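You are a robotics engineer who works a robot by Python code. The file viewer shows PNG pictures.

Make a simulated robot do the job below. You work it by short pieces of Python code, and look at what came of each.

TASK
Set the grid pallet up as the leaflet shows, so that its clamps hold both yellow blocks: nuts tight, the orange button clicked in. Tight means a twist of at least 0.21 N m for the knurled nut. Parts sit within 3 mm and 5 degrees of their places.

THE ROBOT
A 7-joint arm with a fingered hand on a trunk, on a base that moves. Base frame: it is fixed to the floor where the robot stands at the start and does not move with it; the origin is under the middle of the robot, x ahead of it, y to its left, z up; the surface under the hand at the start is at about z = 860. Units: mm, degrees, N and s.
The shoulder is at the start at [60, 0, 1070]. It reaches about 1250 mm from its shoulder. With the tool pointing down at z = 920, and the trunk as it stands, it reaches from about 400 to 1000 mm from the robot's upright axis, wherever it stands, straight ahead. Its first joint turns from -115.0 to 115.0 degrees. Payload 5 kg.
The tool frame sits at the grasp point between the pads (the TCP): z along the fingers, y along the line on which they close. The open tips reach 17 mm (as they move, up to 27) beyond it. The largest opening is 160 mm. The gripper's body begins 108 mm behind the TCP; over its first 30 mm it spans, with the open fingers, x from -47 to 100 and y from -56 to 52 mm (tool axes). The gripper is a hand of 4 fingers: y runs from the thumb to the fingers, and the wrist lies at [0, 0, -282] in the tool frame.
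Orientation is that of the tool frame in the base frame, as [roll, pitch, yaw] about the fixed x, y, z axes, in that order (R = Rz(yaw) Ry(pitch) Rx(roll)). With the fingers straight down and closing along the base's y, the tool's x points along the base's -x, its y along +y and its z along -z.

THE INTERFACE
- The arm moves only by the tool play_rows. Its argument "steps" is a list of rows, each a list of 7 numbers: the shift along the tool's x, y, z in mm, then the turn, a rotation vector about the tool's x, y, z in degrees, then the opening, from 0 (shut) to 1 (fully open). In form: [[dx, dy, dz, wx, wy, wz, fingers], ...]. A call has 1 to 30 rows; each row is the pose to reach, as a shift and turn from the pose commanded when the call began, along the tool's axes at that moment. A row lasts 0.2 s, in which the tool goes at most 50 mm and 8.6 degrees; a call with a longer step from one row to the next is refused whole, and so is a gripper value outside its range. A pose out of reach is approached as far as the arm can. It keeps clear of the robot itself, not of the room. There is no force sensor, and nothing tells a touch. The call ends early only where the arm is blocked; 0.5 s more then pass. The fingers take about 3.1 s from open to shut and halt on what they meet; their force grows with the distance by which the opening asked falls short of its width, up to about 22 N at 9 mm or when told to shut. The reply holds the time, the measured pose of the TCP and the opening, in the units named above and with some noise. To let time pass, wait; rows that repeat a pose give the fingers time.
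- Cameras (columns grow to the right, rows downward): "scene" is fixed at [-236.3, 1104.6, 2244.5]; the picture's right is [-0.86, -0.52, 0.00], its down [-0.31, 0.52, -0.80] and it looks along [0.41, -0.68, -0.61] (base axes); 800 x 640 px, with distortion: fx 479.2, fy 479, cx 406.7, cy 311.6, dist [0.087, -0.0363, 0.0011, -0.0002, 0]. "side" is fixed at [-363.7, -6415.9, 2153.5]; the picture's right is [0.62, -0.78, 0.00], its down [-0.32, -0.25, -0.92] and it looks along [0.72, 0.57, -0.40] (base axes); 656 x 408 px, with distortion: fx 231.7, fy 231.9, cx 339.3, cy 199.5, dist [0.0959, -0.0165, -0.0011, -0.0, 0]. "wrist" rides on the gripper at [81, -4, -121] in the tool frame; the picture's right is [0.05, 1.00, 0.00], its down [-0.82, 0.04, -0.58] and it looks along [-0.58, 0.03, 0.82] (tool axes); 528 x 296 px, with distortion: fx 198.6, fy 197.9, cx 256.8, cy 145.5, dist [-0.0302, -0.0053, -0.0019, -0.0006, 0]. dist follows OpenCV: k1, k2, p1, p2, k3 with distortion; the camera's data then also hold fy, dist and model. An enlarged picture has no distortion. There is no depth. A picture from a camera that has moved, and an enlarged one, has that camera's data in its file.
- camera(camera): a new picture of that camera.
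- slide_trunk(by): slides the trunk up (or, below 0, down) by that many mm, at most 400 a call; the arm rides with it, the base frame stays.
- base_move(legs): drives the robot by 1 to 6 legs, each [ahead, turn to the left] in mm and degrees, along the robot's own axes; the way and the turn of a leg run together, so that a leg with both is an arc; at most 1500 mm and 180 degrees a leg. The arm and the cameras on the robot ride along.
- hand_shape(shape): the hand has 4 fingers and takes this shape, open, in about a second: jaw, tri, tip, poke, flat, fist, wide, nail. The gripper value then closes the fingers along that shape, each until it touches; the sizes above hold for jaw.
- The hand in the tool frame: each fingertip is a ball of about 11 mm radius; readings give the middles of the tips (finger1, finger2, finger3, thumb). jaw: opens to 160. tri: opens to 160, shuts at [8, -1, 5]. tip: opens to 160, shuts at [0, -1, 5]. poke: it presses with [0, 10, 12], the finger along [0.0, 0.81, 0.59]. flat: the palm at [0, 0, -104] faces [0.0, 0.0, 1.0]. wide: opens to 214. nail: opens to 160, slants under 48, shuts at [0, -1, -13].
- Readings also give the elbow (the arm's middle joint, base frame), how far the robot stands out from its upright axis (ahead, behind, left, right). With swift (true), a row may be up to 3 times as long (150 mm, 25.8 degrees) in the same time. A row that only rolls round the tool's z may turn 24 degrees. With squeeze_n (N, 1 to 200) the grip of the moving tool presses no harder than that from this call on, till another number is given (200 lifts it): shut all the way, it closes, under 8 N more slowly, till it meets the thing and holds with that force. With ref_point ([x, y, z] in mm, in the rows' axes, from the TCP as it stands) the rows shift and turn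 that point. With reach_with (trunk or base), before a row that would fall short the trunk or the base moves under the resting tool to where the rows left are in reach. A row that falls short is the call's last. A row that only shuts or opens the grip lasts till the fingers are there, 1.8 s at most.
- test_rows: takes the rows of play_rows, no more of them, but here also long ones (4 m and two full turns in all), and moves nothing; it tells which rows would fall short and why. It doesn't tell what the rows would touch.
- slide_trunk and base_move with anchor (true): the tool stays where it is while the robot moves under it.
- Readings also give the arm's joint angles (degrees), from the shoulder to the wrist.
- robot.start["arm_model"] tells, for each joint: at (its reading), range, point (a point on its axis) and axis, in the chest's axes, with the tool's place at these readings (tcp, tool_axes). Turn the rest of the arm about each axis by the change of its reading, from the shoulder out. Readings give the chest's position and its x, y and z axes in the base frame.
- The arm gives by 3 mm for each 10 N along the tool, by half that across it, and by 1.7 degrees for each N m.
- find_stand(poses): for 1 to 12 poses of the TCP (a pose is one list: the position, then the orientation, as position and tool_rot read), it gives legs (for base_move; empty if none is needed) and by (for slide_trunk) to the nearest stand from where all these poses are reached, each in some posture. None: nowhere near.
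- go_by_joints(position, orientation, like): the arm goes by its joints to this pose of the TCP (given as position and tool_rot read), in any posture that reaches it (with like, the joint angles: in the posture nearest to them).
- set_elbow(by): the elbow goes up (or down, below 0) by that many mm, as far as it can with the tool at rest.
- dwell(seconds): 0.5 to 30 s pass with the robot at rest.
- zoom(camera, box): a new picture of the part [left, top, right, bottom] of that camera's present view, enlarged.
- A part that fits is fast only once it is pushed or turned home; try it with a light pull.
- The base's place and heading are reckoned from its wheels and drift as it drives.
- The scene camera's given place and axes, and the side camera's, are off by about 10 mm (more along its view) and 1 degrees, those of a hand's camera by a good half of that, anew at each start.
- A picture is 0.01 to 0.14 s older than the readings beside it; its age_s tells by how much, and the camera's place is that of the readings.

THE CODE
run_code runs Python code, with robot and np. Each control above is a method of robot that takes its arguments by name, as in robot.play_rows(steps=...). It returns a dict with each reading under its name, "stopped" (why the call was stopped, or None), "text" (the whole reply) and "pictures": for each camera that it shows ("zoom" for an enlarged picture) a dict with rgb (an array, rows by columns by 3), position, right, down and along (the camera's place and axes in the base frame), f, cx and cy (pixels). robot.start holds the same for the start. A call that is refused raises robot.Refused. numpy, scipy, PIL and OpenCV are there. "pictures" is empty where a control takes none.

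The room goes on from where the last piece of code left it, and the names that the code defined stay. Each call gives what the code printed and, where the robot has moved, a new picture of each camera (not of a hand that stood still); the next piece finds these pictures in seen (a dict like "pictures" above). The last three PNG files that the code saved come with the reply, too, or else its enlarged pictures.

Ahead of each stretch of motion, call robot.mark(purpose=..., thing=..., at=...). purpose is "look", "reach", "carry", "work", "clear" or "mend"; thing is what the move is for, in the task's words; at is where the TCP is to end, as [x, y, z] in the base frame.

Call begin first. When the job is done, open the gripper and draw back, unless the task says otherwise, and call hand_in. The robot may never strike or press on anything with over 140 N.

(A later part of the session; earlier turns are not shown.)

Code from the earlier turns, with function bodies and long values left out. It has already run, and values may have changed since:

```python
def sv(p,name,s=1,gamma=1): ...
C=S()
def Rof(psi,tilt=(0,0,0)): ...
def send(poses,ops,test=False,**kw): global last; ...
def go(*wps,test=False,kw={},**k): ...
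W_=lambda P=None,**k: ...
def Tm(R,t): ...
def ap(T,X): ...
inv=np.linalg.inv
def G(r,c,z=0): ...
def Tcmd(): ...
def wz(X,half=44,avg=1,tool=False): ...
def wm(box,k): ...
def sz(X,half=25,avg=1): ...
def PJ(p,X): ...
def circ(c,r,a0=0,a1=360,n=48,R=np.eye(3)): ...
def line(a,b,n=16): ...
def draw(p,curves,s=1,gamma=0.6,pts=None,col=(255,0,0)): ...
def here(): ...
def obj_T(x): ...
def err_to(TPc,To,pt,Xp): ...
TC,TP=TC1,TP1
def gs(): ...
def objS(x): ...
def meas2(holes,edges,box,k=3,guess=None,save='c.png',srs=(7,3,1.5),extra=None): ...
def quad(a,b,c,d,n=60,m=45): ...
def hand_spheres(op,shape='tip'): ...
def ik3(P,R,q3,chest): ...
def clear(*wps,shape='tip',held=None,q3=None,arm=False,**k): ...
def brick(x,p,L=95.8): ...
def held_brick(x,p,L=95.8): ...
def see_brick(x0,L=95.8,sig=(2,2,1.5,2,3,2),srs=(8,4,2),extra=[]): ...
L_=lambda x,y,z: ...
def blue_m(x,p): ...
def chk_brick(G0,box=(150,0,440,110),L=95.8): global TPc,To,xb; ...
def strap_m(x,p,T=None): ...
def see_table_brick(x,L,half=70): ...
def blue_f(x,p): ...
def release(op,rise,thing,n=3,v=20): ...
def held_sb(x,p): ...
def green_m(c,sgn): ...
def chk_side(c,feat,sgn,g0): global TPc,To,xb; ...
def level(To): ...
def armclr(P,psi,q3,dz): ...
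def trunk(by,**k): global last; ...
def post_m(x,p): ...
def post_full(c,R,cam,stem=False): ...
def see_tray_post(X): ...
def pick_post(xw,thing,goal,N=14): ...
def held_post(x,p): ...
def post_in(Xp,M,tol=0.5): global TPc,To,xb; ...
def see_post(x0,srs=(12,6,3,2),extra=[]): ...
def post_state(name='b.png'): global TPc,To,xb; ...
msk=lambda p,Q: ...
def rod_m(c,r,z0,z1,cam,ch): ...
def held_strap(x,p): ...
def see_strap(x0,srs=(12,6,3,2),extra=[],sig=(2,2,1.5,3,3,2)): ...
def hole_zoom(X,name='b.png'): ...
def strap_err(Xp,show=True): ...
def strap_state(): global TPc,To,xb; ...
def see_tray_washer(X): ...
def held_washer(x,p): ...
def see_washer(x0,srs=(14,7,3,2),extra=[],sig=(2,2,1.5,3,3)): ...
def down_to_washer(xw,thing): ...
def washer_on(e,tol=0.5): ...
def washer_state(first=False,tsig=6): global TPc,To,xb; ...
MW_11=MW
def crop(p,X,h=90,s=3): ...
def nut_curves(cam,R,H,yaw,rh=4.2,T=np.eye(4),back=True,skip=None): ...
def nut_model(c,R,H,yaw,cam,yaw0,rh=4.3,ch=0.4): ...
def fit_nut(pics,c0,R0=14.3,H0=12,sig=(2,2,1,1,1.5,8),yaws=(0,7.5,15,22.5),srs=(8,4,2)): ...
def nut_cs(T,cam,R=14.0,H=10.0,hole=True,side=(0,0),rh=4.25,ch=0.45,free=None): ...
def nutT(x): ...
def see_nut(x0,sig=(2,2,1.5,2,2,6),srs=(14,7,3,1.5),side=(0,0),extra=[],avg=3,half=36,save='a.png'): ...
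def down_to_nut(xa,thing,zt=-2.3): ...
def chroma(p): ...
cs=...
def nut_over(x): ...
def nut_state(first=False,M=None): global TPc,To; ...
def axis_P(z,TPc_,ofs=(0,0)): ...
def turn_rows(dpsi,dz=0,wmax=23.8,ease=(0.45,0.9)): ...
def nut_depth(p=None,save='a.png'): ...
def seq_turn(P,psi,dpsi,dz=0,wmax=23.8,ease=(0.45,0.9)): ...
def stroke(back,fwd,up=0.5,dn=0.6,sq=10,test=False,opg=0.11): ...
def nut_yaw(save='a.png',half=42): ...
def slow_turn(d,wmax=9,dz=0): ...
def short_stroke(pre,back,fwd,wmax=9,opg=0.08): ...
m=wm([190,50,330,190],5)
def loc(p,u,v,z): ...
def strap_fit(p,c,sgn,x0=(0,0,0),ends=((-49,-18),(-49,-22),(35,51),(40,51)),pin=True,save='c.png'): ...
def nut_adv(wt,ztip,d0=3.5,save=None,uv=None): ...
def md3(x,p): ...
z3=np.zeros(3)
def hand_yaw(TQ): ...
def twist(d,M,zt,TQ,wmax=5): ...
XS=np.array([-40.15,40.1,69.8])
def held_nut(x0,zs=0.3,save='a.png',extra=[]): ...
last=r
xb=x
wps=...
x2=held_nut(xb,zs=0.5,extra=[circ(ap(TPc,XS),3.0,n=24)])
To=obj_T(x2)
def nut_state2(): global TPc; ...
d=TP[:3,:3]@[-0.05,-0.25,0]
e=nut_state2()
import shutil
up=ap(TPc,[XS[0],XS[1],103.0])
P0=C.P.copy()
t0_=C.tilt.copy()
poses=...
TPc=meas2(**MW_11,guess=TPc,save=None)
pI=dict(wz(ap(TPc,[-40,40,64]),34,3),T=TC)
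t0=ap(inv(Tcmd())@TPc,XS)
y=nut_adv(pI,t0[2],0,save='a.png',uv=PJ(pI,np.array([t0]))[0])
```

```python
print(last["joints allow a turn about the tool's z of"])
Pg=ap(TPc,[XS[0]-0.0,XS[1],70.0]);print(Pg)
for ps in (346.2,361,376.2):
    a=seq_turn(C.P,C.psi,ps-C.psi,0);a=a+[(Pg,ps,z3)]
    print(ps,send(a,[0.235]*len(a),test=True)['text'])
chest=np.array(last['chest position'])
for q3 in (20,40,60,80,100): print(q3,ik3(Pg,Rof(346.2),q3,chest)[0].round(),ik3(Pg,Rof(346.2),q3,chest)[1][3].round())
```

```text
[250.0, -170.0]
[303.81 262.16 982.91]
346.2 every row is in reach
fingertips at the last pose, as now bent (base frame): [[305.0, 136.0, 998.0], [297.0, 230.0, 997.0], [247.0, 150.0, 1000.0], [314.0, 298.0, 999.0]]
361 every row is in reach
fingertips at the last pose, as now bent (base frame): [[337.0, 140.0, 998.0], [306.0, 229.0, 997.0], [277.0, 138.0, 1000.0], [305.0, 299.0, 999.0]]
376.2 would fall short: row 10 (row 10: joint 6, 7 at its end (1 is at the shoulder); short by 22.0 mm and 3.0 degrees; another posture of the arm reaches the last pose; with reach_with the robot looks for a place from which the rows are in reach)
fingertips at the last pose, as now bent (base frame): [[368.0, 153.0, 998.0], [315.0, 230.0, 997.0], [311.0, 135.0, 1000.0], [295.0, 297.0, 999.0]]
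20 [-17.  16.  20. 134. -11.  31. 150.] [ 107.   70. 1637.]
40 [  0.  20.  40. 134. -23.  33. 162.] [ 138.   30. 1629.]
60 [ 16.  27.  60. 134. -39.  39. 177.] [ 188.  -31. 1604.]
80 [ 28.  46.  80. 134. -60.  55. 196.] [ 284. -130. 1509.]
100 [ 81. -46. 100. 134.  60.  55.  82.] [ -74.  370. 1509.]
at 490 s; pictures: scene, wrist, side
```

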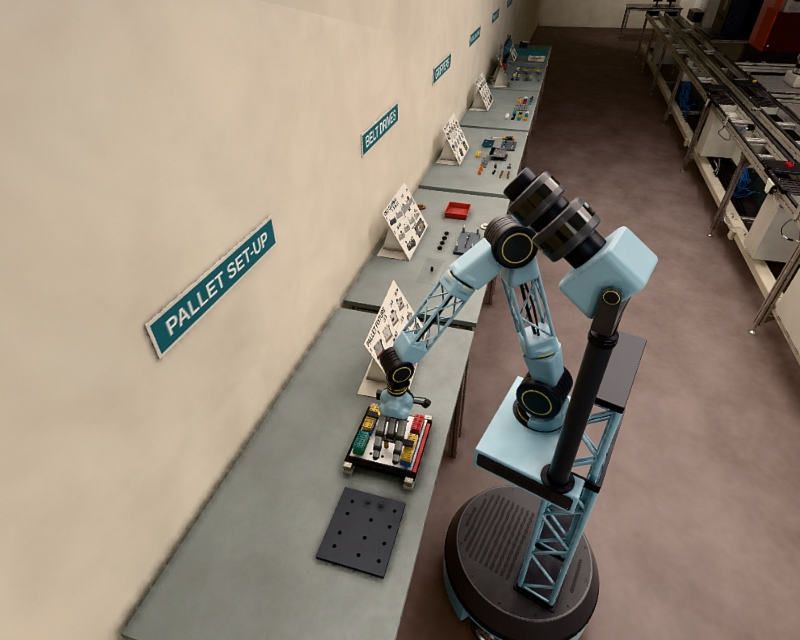

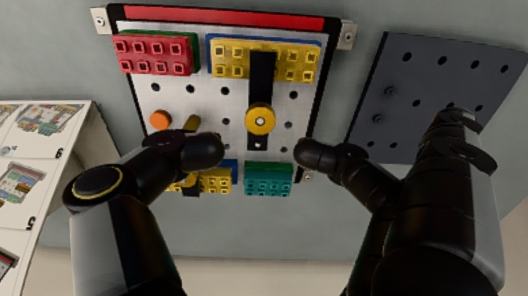

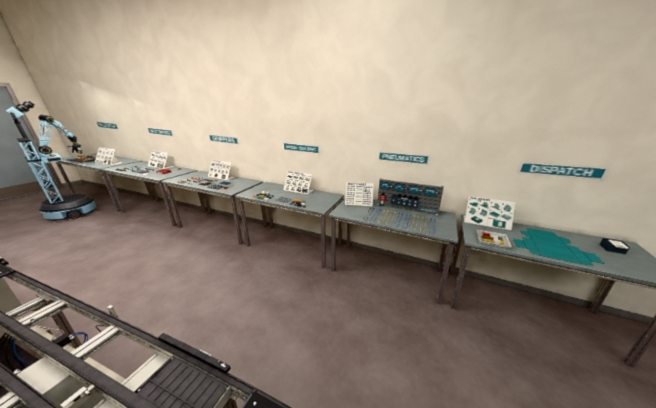

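```python
Pg=ap(TPc,[XS[0],XS[1],70.0])
robot.mark(purpose='reach',thing='second knurled nut',at=Pg.tolist())
r=robot.hand_shape(shape='tip');last=r;C.op=1.0
P0=C.P.copy();n=13;t=np.arange(1,n+1)
sm=lambda u:(lambda v:3*v*v-2*v**3)(np.clip(u,0,1))
poses=[(P0+(Pg-P0)*sm((k-6.5)/6.5),195.5+(346.2-195.5)*sm(k/11),z3) for k in t]
r=send(poses,[0.235]*n)
m=wm([60,0,420,220],3)
cs=[ap(TPc,circ(G(r_,c_),5.15,n=20)) for r_ in range(5) for c_ in range(5)]+[ap(TPc,line([-105,-105,0],[105,-105,0],40)),ap(TPc,line([-105,105,0],[105,105,0],40)),ap(TPc,line([105,-105,0],[105,105,0],40))]
sv(draw(m,cs,1,0.7),'c.png');pA=nut_yaw()
```

```text
Traceback (most recent call last):
  File "code241", line 7, in <module>
    r=send(poses,[0.235]*n)
  File "code11", line 26, in send
    r=robot.play_rows(steps=rows,**kw)
Refused: row 8 steps farther than a row can; nothing moved
at 491 s; pictures: scene, wrist, side
```

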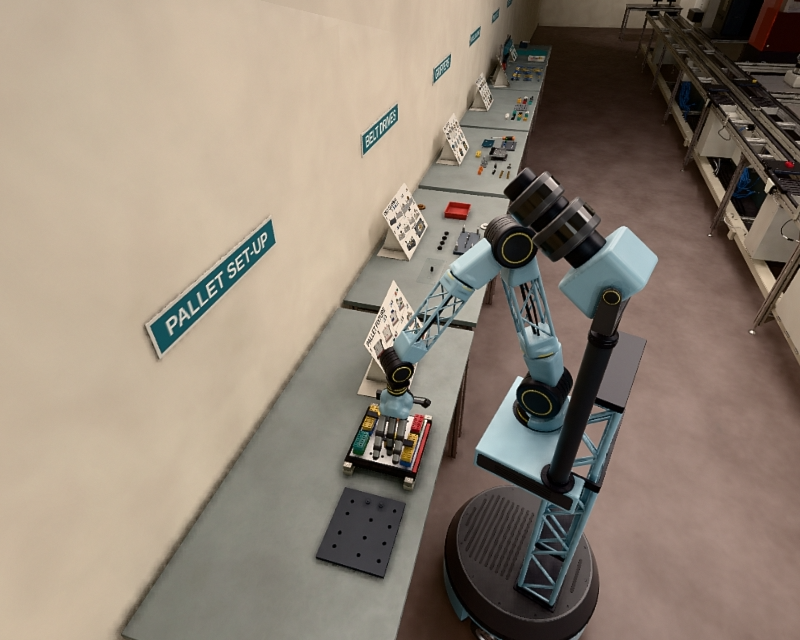

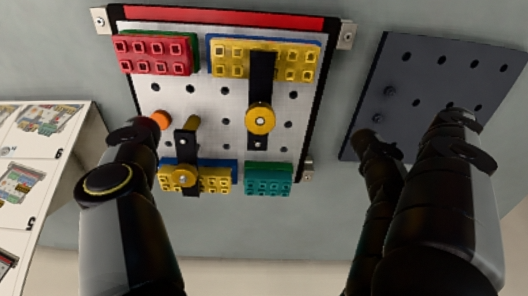

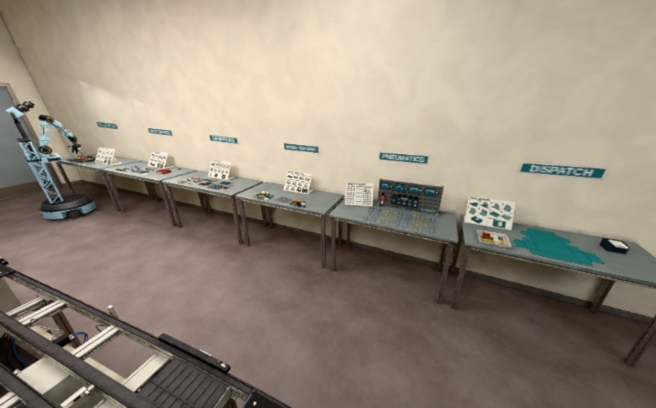

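```python
P0=C.P.copy()
dps=np.cumsum([9,19,23.5,23.5,23.5,20,13,8.3,6.4,3.3,1.2,0,0]);dps*=150.7/dps[-1]
us=[0,0,0,0,0,0,0.02,0.12,0.33,0.6,0.83,0.96,1]
poses=[(P0+(Pg-P0)*u,195.5+d_,z3) for d_,u in zip(dps,us)]
r=send(poses,[0.235]*13)
m=wm([60,0,420,220],3)
cs=[ap(TPc,circ(G(r_,c_),5.15,n=20)) for r_ in range(5) for c_ in range(5)]+[ap(TPc,line([-105,-105,0],[105,-105,0],40)),ap(TPc,line([-105,105,0],[105,105,0],40)),ap(TPc,line([105,-105,0],[105,105,0],40))]
sv(draw(m,cs,1,0.7),'c.png');pA=nut_yaw()
```

```text
t 494.5 pos [304.0, 263.0, 983.8] rot [179.9, -0.1, -13.9] open 38.4 stopped None
  tips [[30.5, 125.9, -15.1], [-0.1, 29.2, 6.3], [-30.0, 124.6, -13.9], [-0.5, -32.3, 4.5]] q [26.8, 43.3, 77.9, 133.5, -57.6, 52.8, -165.5]
  cmd [303.81 262.16 982.91] 346.2 [0. 0. 0.]
at 494 s; pictures: scene, wrist, side, c.png, a.png
```

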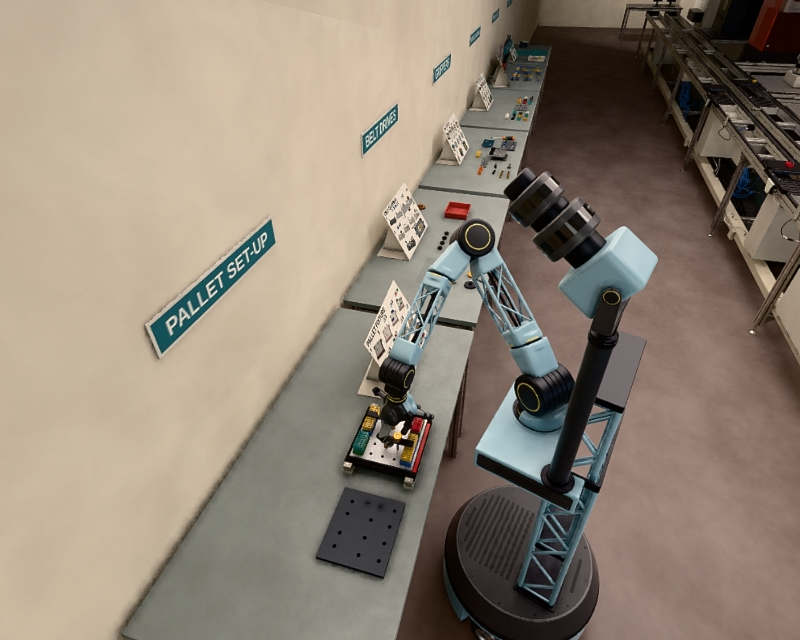

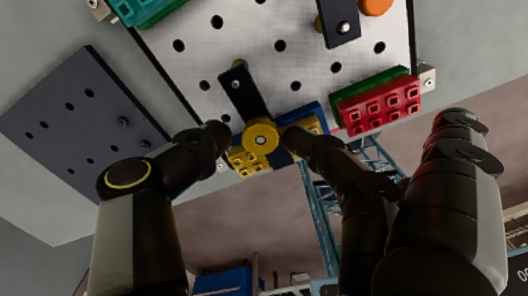

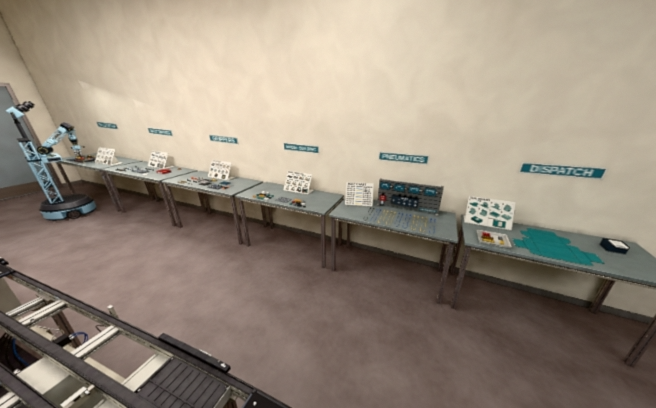

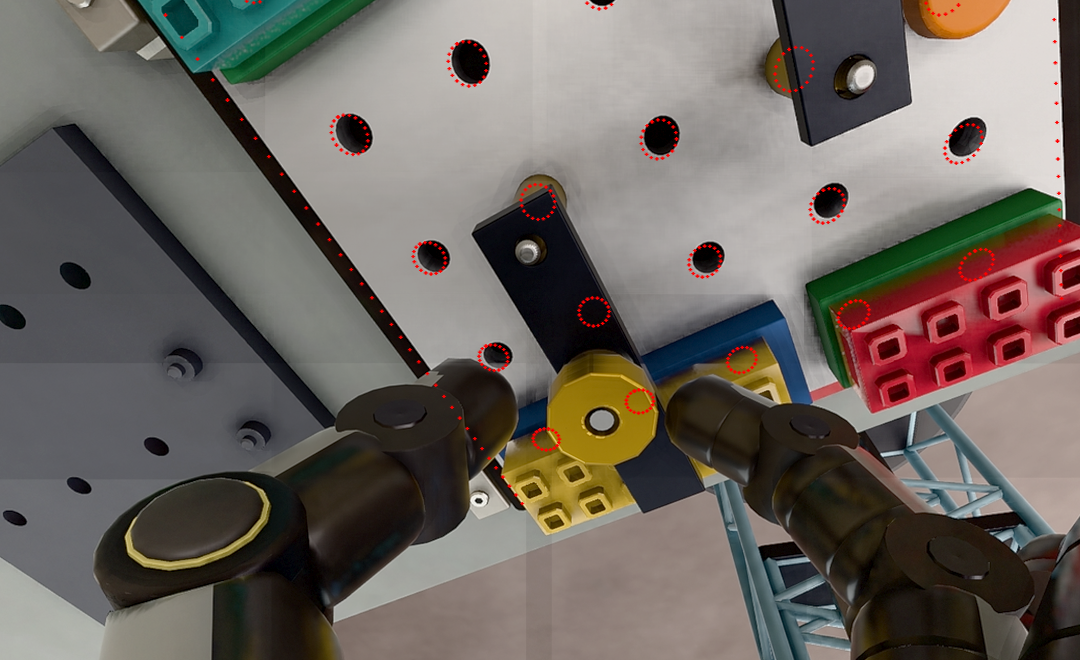

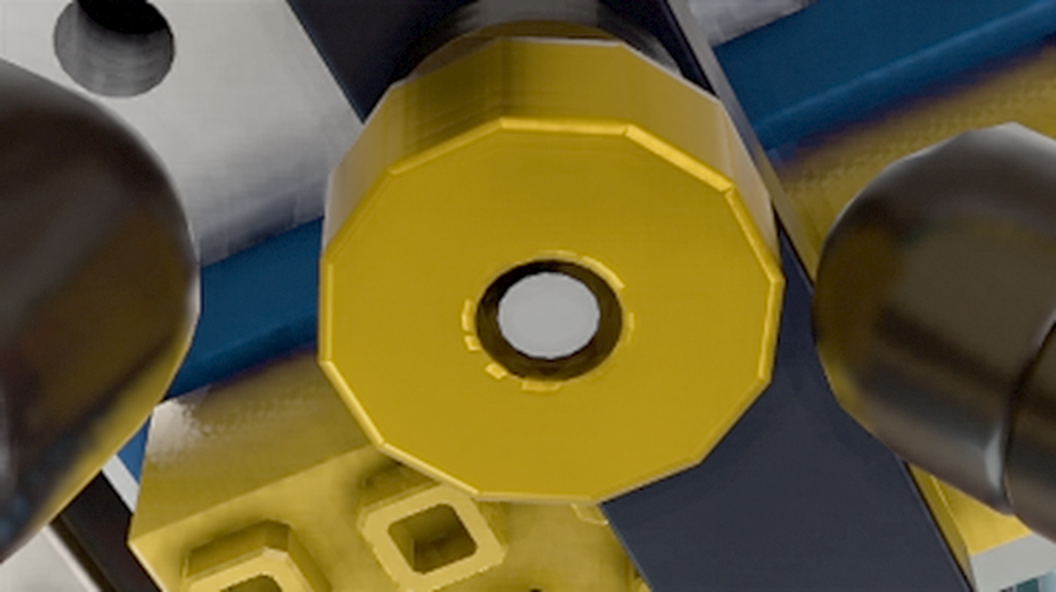

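```python
M346=dict(holes=[(3,0),(3,1),(2,0),(2,2),(1,2),(1,3),(1,4)],edges=[([55,105,0],[-35,105,0])],box=(125,0,400,130),k=3)
TR0=meas2(**M346,guess=TPc@Tm(np.eye(3),[0.5,-1,0.5]),save='c.png')
print('TCP in pallet frame',ap(inv(TR0),C.P),'psi',hand_yaw(TR0)%360)
t0=ap(inv(Tcmd())@TR0,XS);print(t0)
y=nut_adv(pA,t0[2],-0.5,uv=(274,157))
```

```text
fit [-0.09 -0.2  -1.41 -0.1   0.13  0.51] sd [0.04 0.04 0.09 0.08 0.16 0.03] n 232 / 232 med px 0.01
TCP in pallet frame [-40.36  41.53  70.89] psi 345.94368177644645
[0.89 1.14 1.09]
axis [1.36 1.11] tip above -0.90 yaw 14.7 R 14.07 res -0.59
at 494 s; pictures: c.png
```

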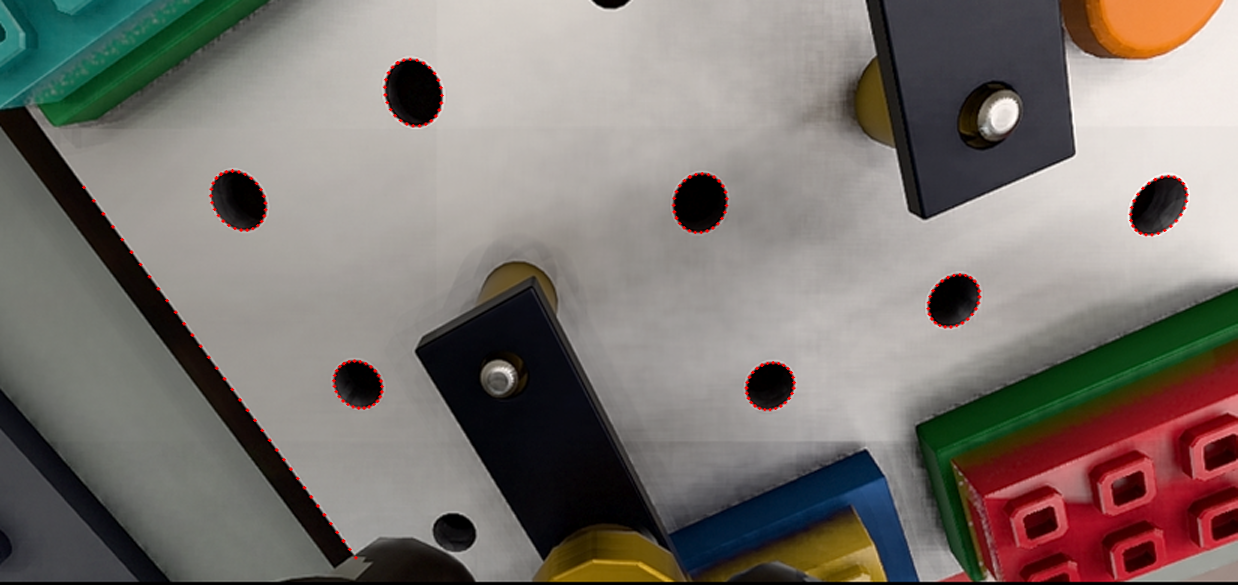

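```python
P=C.P+TP[:3,:3]@[0.1,-1.1,-0.6]
robot.mark(purpose='work',thing='second knurled nut',at=(P-[0,0,1]).tolist())
b=seq_turn(P,C.psi,-246.2,-1.0,wmax=22)
poses=[(P,C.psi,z3),(P,C.psi,z3)]+b
r=send(poses,[0.2]+[0.11]*(1+len(b)),squeeze_n=10)
pB=nut_yaw();y=nut_adv(pB,0,0)
m=wm([60,0,420,220],3)
cs=[ap(TR0,circ(G(r_,c_),5.15,n=20)) for r_ in range(5) for c_ in range(5)]
sv(draw(m,cs,1,0.7),'c.png')
sv(sz(ap(TP,XS),14,3),'b.png',1.2,0.8)
```

```text
t 498.9 pos [306.4, 261.1, 984.8] rot [179.9, 0.0, 99.4] open 25.1 stopped None
  tips [[30.5, 99.8, 3.0], [0.3, 21.0, 6.4], [-29.2, 98.2, 2.6], [0.2, -24.4, 2.7]] q [-15.7, 16.7, 21.7, 133.5, -11.8, 31.4, 37.3]
  cmd [304.2  261.13 981.31] 100.0 [0. 0. 0.]
axis [ 0.41 -0.49] tip above 0.18 yaw 16.9 R 14.00 res -0.77
at 499 s; pictures: scene, wrist, side, a.png, c.png, b.png
```

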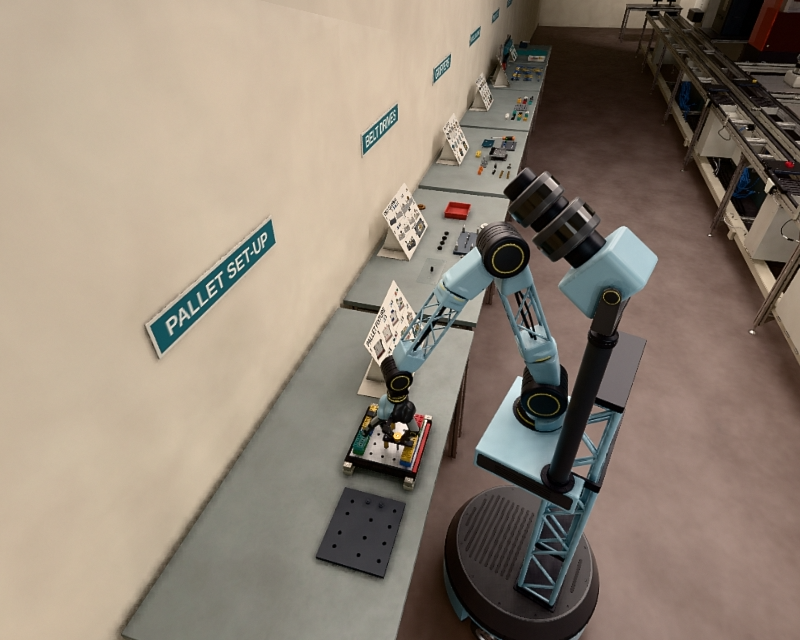

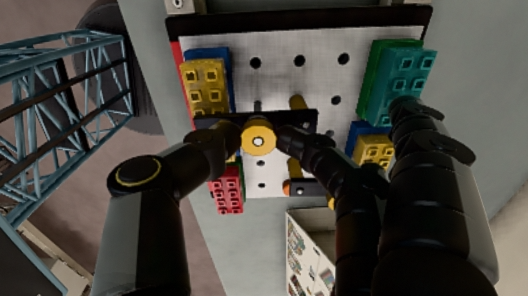

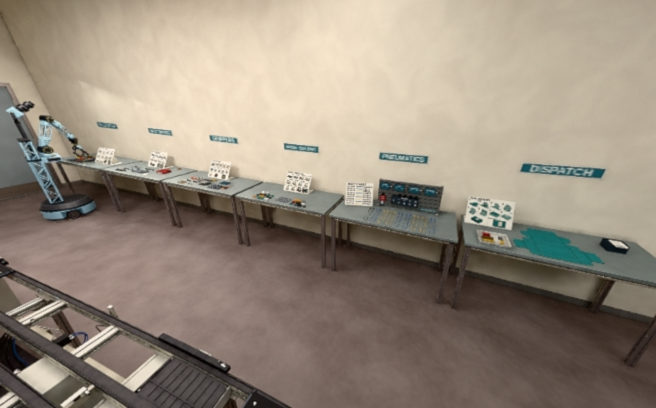

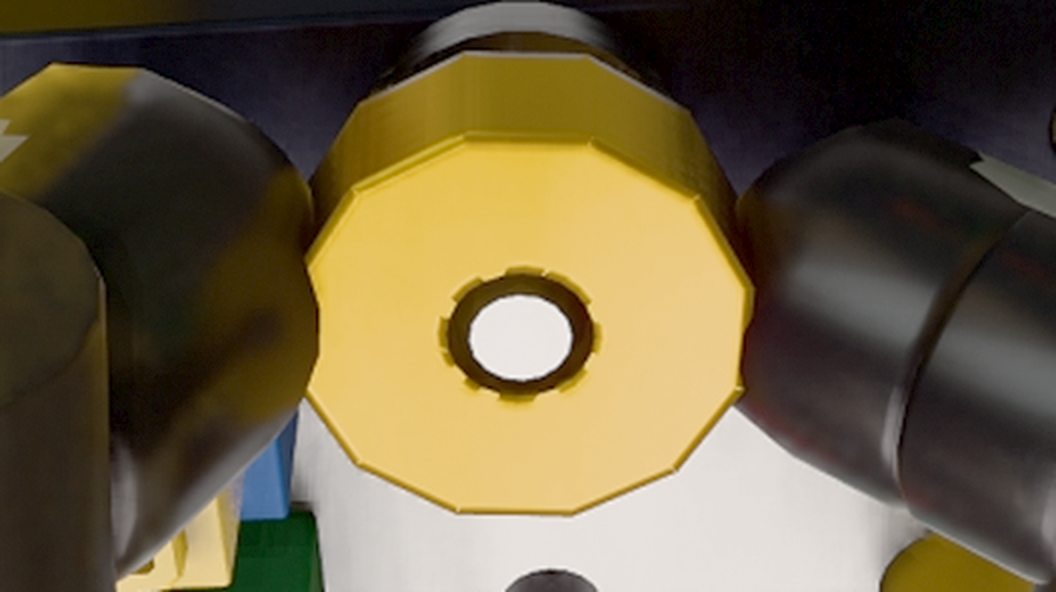

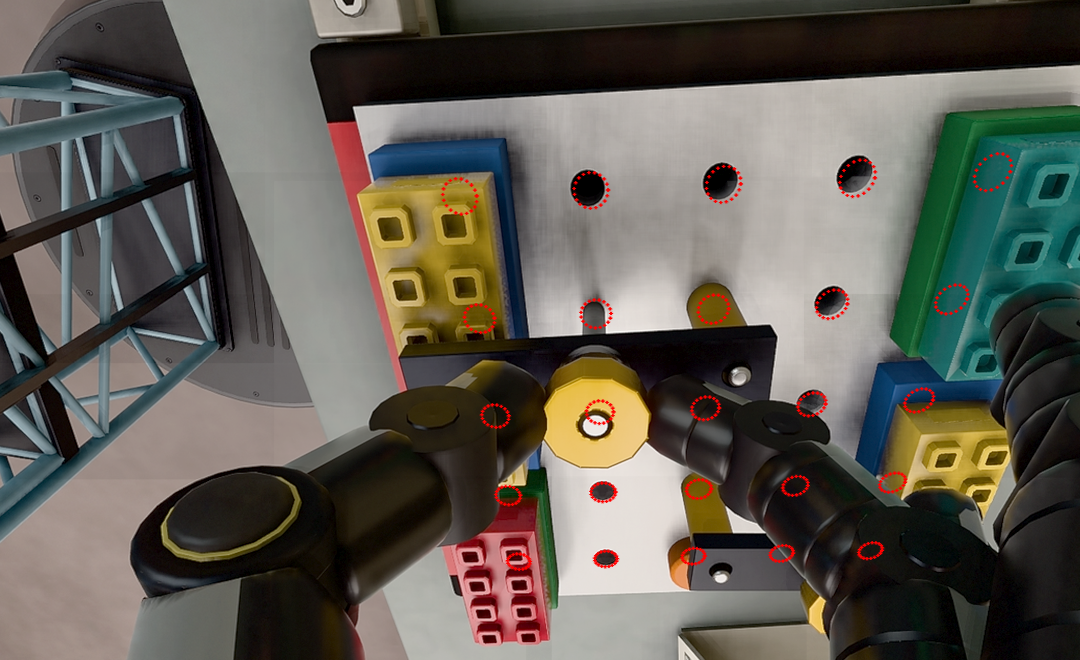

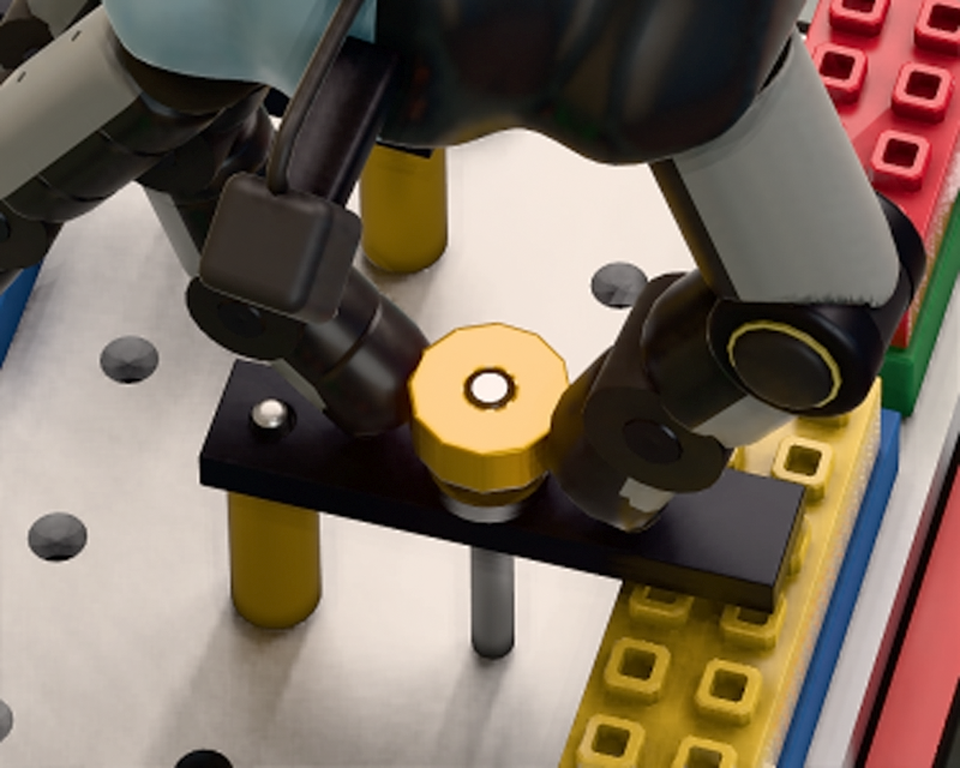

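```python
M100=dict(holes=[(1,0),(2,0),(3,0),(3,1),(1,3),(1,4)],edges=[([-95,105,0],[95,105,0])],box=(170,15,430,200),k=3)
TR1=meas2(**M100,guess=TR0@Tm(np.eye(3),[-0.5,0.8,0]),save=None)
print('TCP in pallet frame',ap(inv(TR1),C.P),'psi',hand_yaw(TR1)%360)
def stroke2(back,fwd,up=0.4,dn=0.6,sq=10,shift=(0,0)):
    P=C.P+TP[:3,:3]@[shift[0],shift[1],0]
    a=seq_turn(P,C.psi,back,up);b=seq_turn(a[-1][0],a[-1][1],-fwd,-dn,wmax=23)
    poses=[(P,C.psi,z3)]+a+[a[-1]]+b;ops=[0.235]*(1+len(a))+[0.11]*(1+len(b))
    return send(poses,ops,squeeze_n=sq)
zt=ap(inv(TR1),C.P)[2]
r=stroke2(241.8,241.8,0.3,0.3+np.clip(zt-68.9,0,0.8))
pC=nut_yaw();y=nut_adv(pC,-0.3,1.0)
TR1=meas2(**M100,guess=TR1,save=None);print('TCP in pallet frame',ap(inv(TR1),C.P))
sv(sz(ap(TP,XS),14,3),'b.png',1.2,0.8)
```

```text
fit [-0.    0.16 -0.22 -0.02  0.01  0.38] sd [0.05 0.04 0.12 0.1  0.16 0.03] n 244 / 244 med px 0.01
TCP in pallet frame [-39.51  39.7   69.52] psi 99.36701985299739
t 506.7 pos [306.6, 261.3, 981.7] rot [179.8, -0.1, 100.1] open 24.1 stopped None
  tips [[29.4, 95.1, 5.1], [-0.1, 21.5, 6.3], [-30.0, 94.5, 4.6], [-0.6, -24.1, 4.4]] q [-16.4, 16.6, 20.9, 133.8, -11.4, 30.9, 36.3]
  cmd [304.2  261.13 980.69] 100.0 [0. 0. 0.]
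axis [-0.22  0.23] tip above 1.00 yaw 17.9 R 14.09 res -0.76
fit [-0.2  -0.87  0.26 -0.2   0.19 -0.61] sd [0.05 0.04 0.12 0.11 0.16 0.03] n 244 / 244 med px 0.02
TCP in pallet frame [-39.96  39.91  68.65]
at 507 s; pictures: scene, wrist, side, a.png, b.png
```

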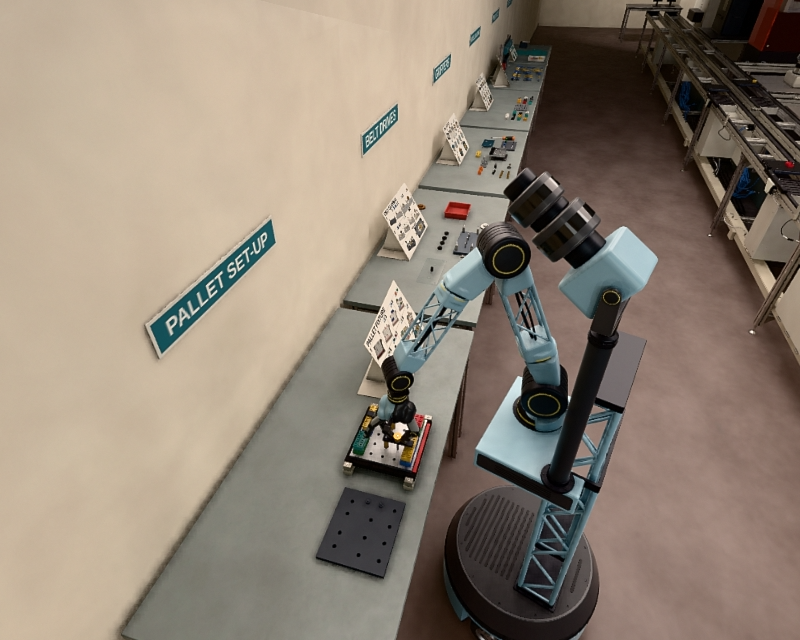

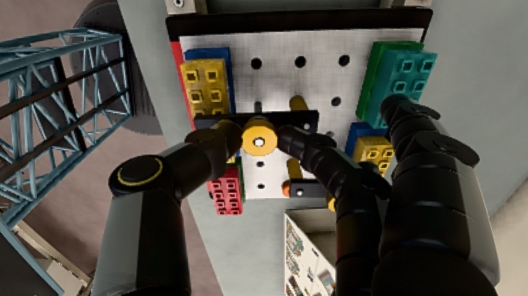

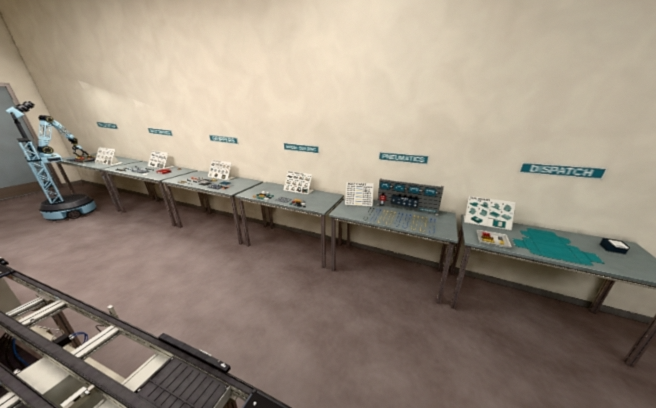

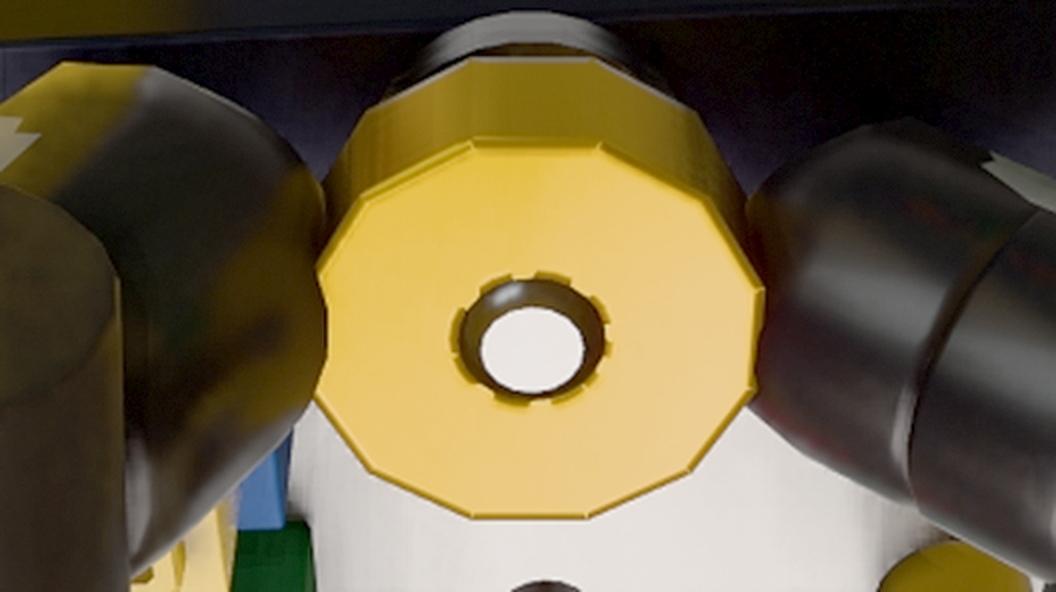

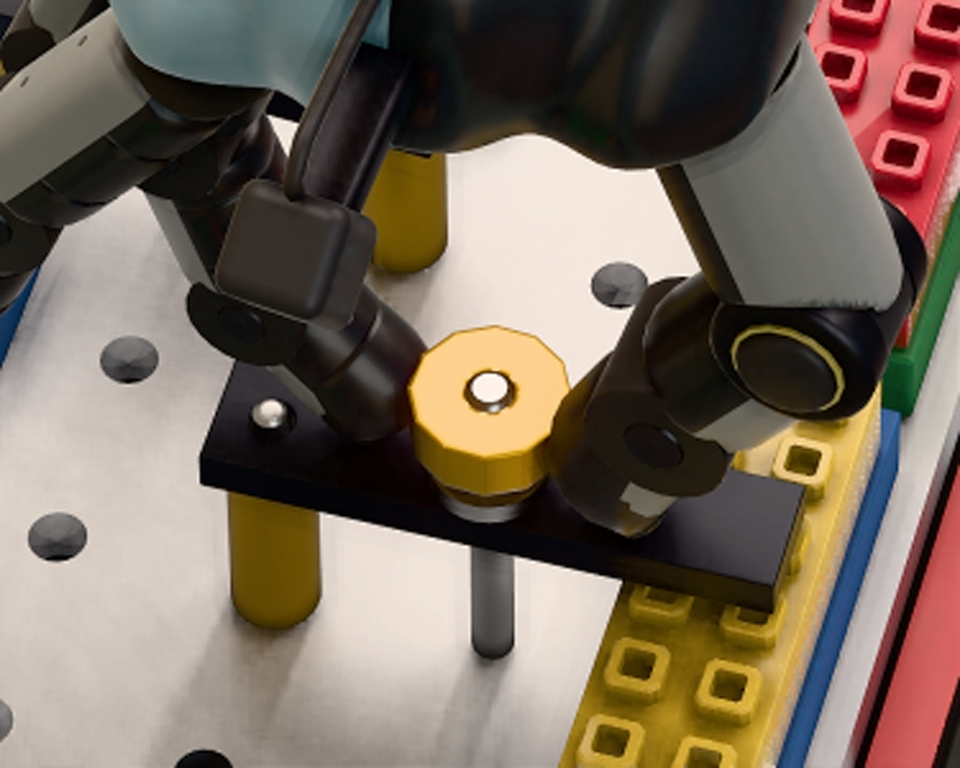

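```python
dprev=y[0]
for i in range(3):
    bk=240+(y[1]%30-15)
    r=stroke2(bk,bk,0.4,0.4)
    pC=nut_yaw();y=nut_adv(pC,-0.4,dprev+0.83)
    TR1=meas2(**M100,guess=TR1,save=None);print('TCP in pallet frame',ap(inv(TR1),C.P))
    if r['stopped'] or abs(y[0]-dprev-0.83)>0.3 or abs(y[1]%30-17)>3 or not 21<r['opening']<27: print('check');break
    dprev=y[0]
sv(sz(ap(TP,XS),14,3),'b.png',1.2,0.8)
```

```text
t 514.2 pos [306.7, 260.4, 982.5] rot [179.9, 0.2, 99.5] open 24.0 stopped None
  tips [[29.4, 95.1, 5.1], [-0.1, 20.9, 6.5], [-30.0, 104.9, 1.1], [-0.6, -24.1, 4.4]] q [-16.0, 16.8, 21.5, 133.6, -12.1, 31.4, 37.7]
  cmd [304.2  261.13 980.69] 100.0 [0. 0. 0.]
axis [ 0.44 -0.06] tip above 1.88 yaw 17.5 R 13.96 res -0.78
fit [ 0.2   0.68 -0.87  0.33 -0.1   0.18] sd [0.05 0.04 0.12 0.1  0.16 0.03] n 244 / 244 med px 0.01
TCP in pallet frame [-39.92  39.75  69.36]
t 522.0 pos [306.9, 261.6, 983.1] rot [179.9, -0.1, 99.5] open 23.5 stopped None
  tips [[29.5, 98.0, 4.4], [-0.1, 20.9, 6.5], [-29.8, 107.5, -1.0], [-0.6, -24.1, 4.4]] q [-16.1, 16.7, 21.4, 133.6, -11.6, 31.2, 37.1]
  cmd [304.2  261.13 980.69] 100.0 [0. 0. 0.]
axis [-0.4  -0.24] tip above 2.60 yaw 16.2 R 13.98 res -0.77
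fit [-0.76 -1.57  0.41 -0.24  0.06 -0.59] sd [0.05 0.04 0.12 0.1  0.16 0.03] n 244 / 244 med px 0.02
TCP in pallet frame [-39.65  40.63  69.08]
t 529.8 pos [306.9, 261.1, 983.1] rot [179.9, -0.2, 99.6] open 23.8 stopped None
  tips [[30.7, 94.6, 4.0], [-0.1, 20.9, 6.5], [-30.9, 94.4, 3.5], [-0.6, -24.1, 4.4]] q [-16.1, 16.7, 21.2, 133.7, -11.5, 31.0, 36.8]
  cmd [304.2  261.13 980.69] 100.0 [0. 0. 0.]
axis [-0.16 -0.07] tip above 3.41 yaw 16.4 R 13.98 res -0.76
fit [ 0.56  0.6  -0.1  -0.09  0.06  0.63] sd [0.05 0.04 0.12 0.1  0.16 0.03] n 244 / 244 med px 0.02
TCP in pallet frame [-39.84  40.36  69.2 ]
at 530 s; pictures: scene, wrist, side, a.png, b.png
```

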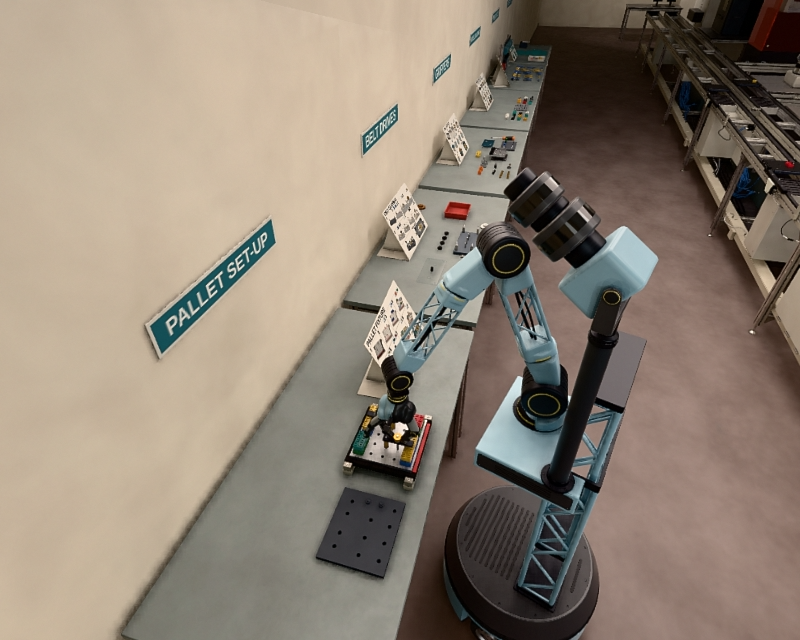

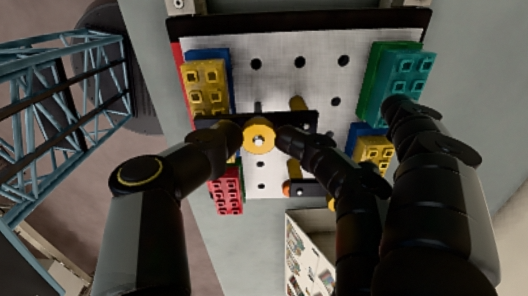

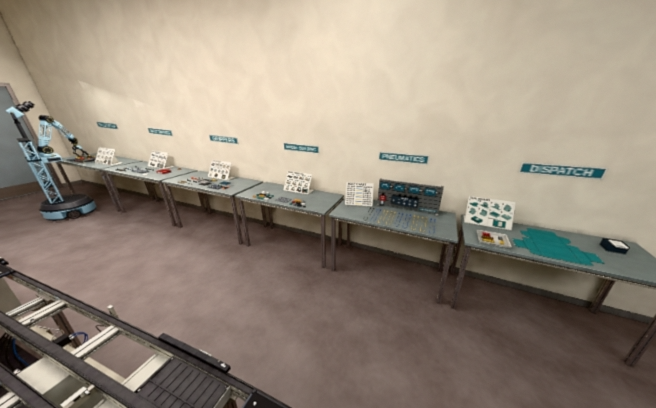

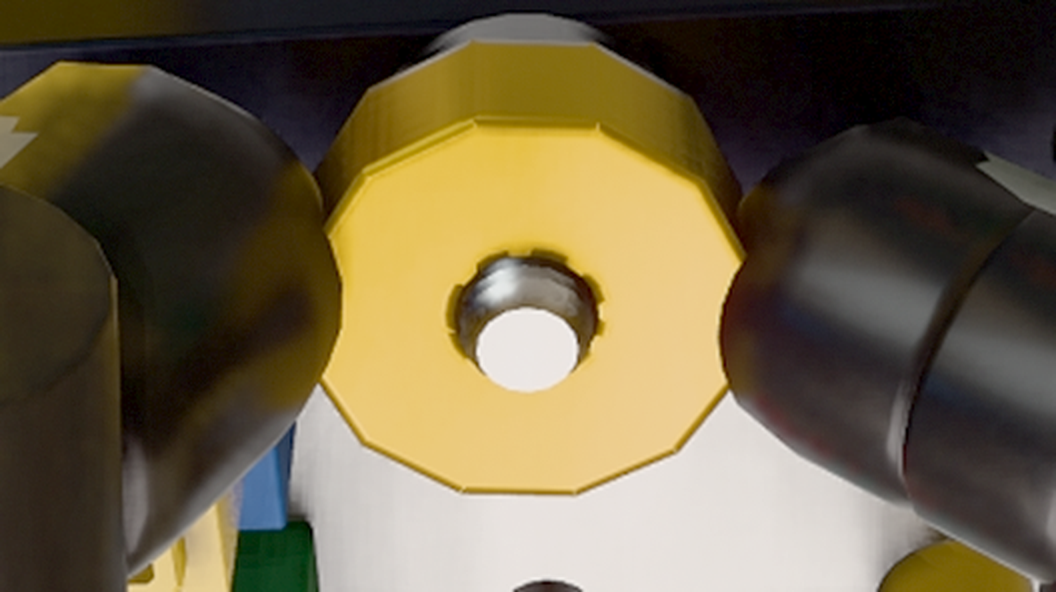

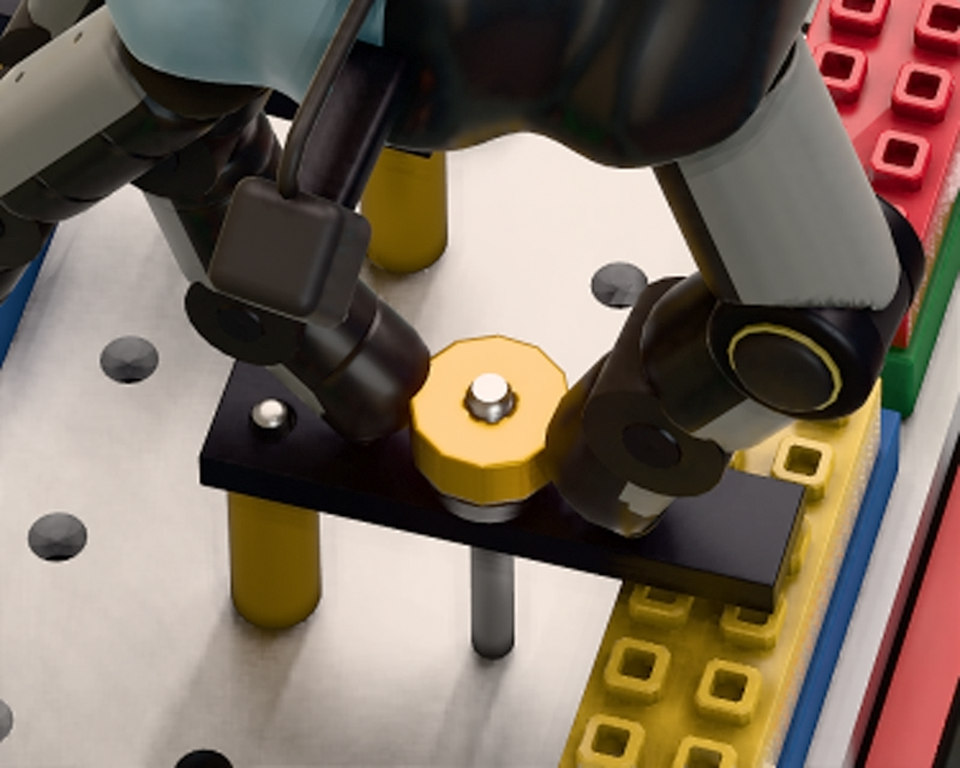

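```python
bk=240+(y[1]%30-15)
r=stroke2(bk,bk,0.0,0.4,sq=11)
pD=nut_yaw();y=nut_adv(pD,-0.5,4.2)
TR1=meas2(**M100,guess=TR1,save=None);print('TCP in pallet frame',ap(inv(TR1),C.P),'nut in room',(hand_yaw(TR1)+y[1])%30)
sv(sz(ap(TP,XS),14,3),'b.png',1.2,0.8)
```

```text
t 537.4 pos [306.5, 262.3, 983.4] rot [179.8, -0.1, 99.7] open 22.7 stopped None
  tips [[30.2, 98.5, 3.0], [-0.1, 20.9, 6.5], [-30.9, 94.4, 3.5], [-0.6, -24.1, 4.4]] q [-16.8, 16.5, 20.4, 133.8, -11.1, 30.8, 36.4]
  cmd [304.2  261.13 980.29] 100.0 [0. 0. 0.]
axis [-0.17 -0.36] tip above 4.26 yaw 17.4 R 14.02 res -0.72
fit [-0.96 -0.28 -0.09 -0.03  0.05 -0.69] sd [0.05 0.04 0.12 0.11 0.16 0.03] n 244 / 244 med px 0.01
TCP in pallet frame [-39.43  40.14  68.87] nut in room 27.802206956192748
at 537 s; pictures: scene, wrist, side, a.png, b.png
```

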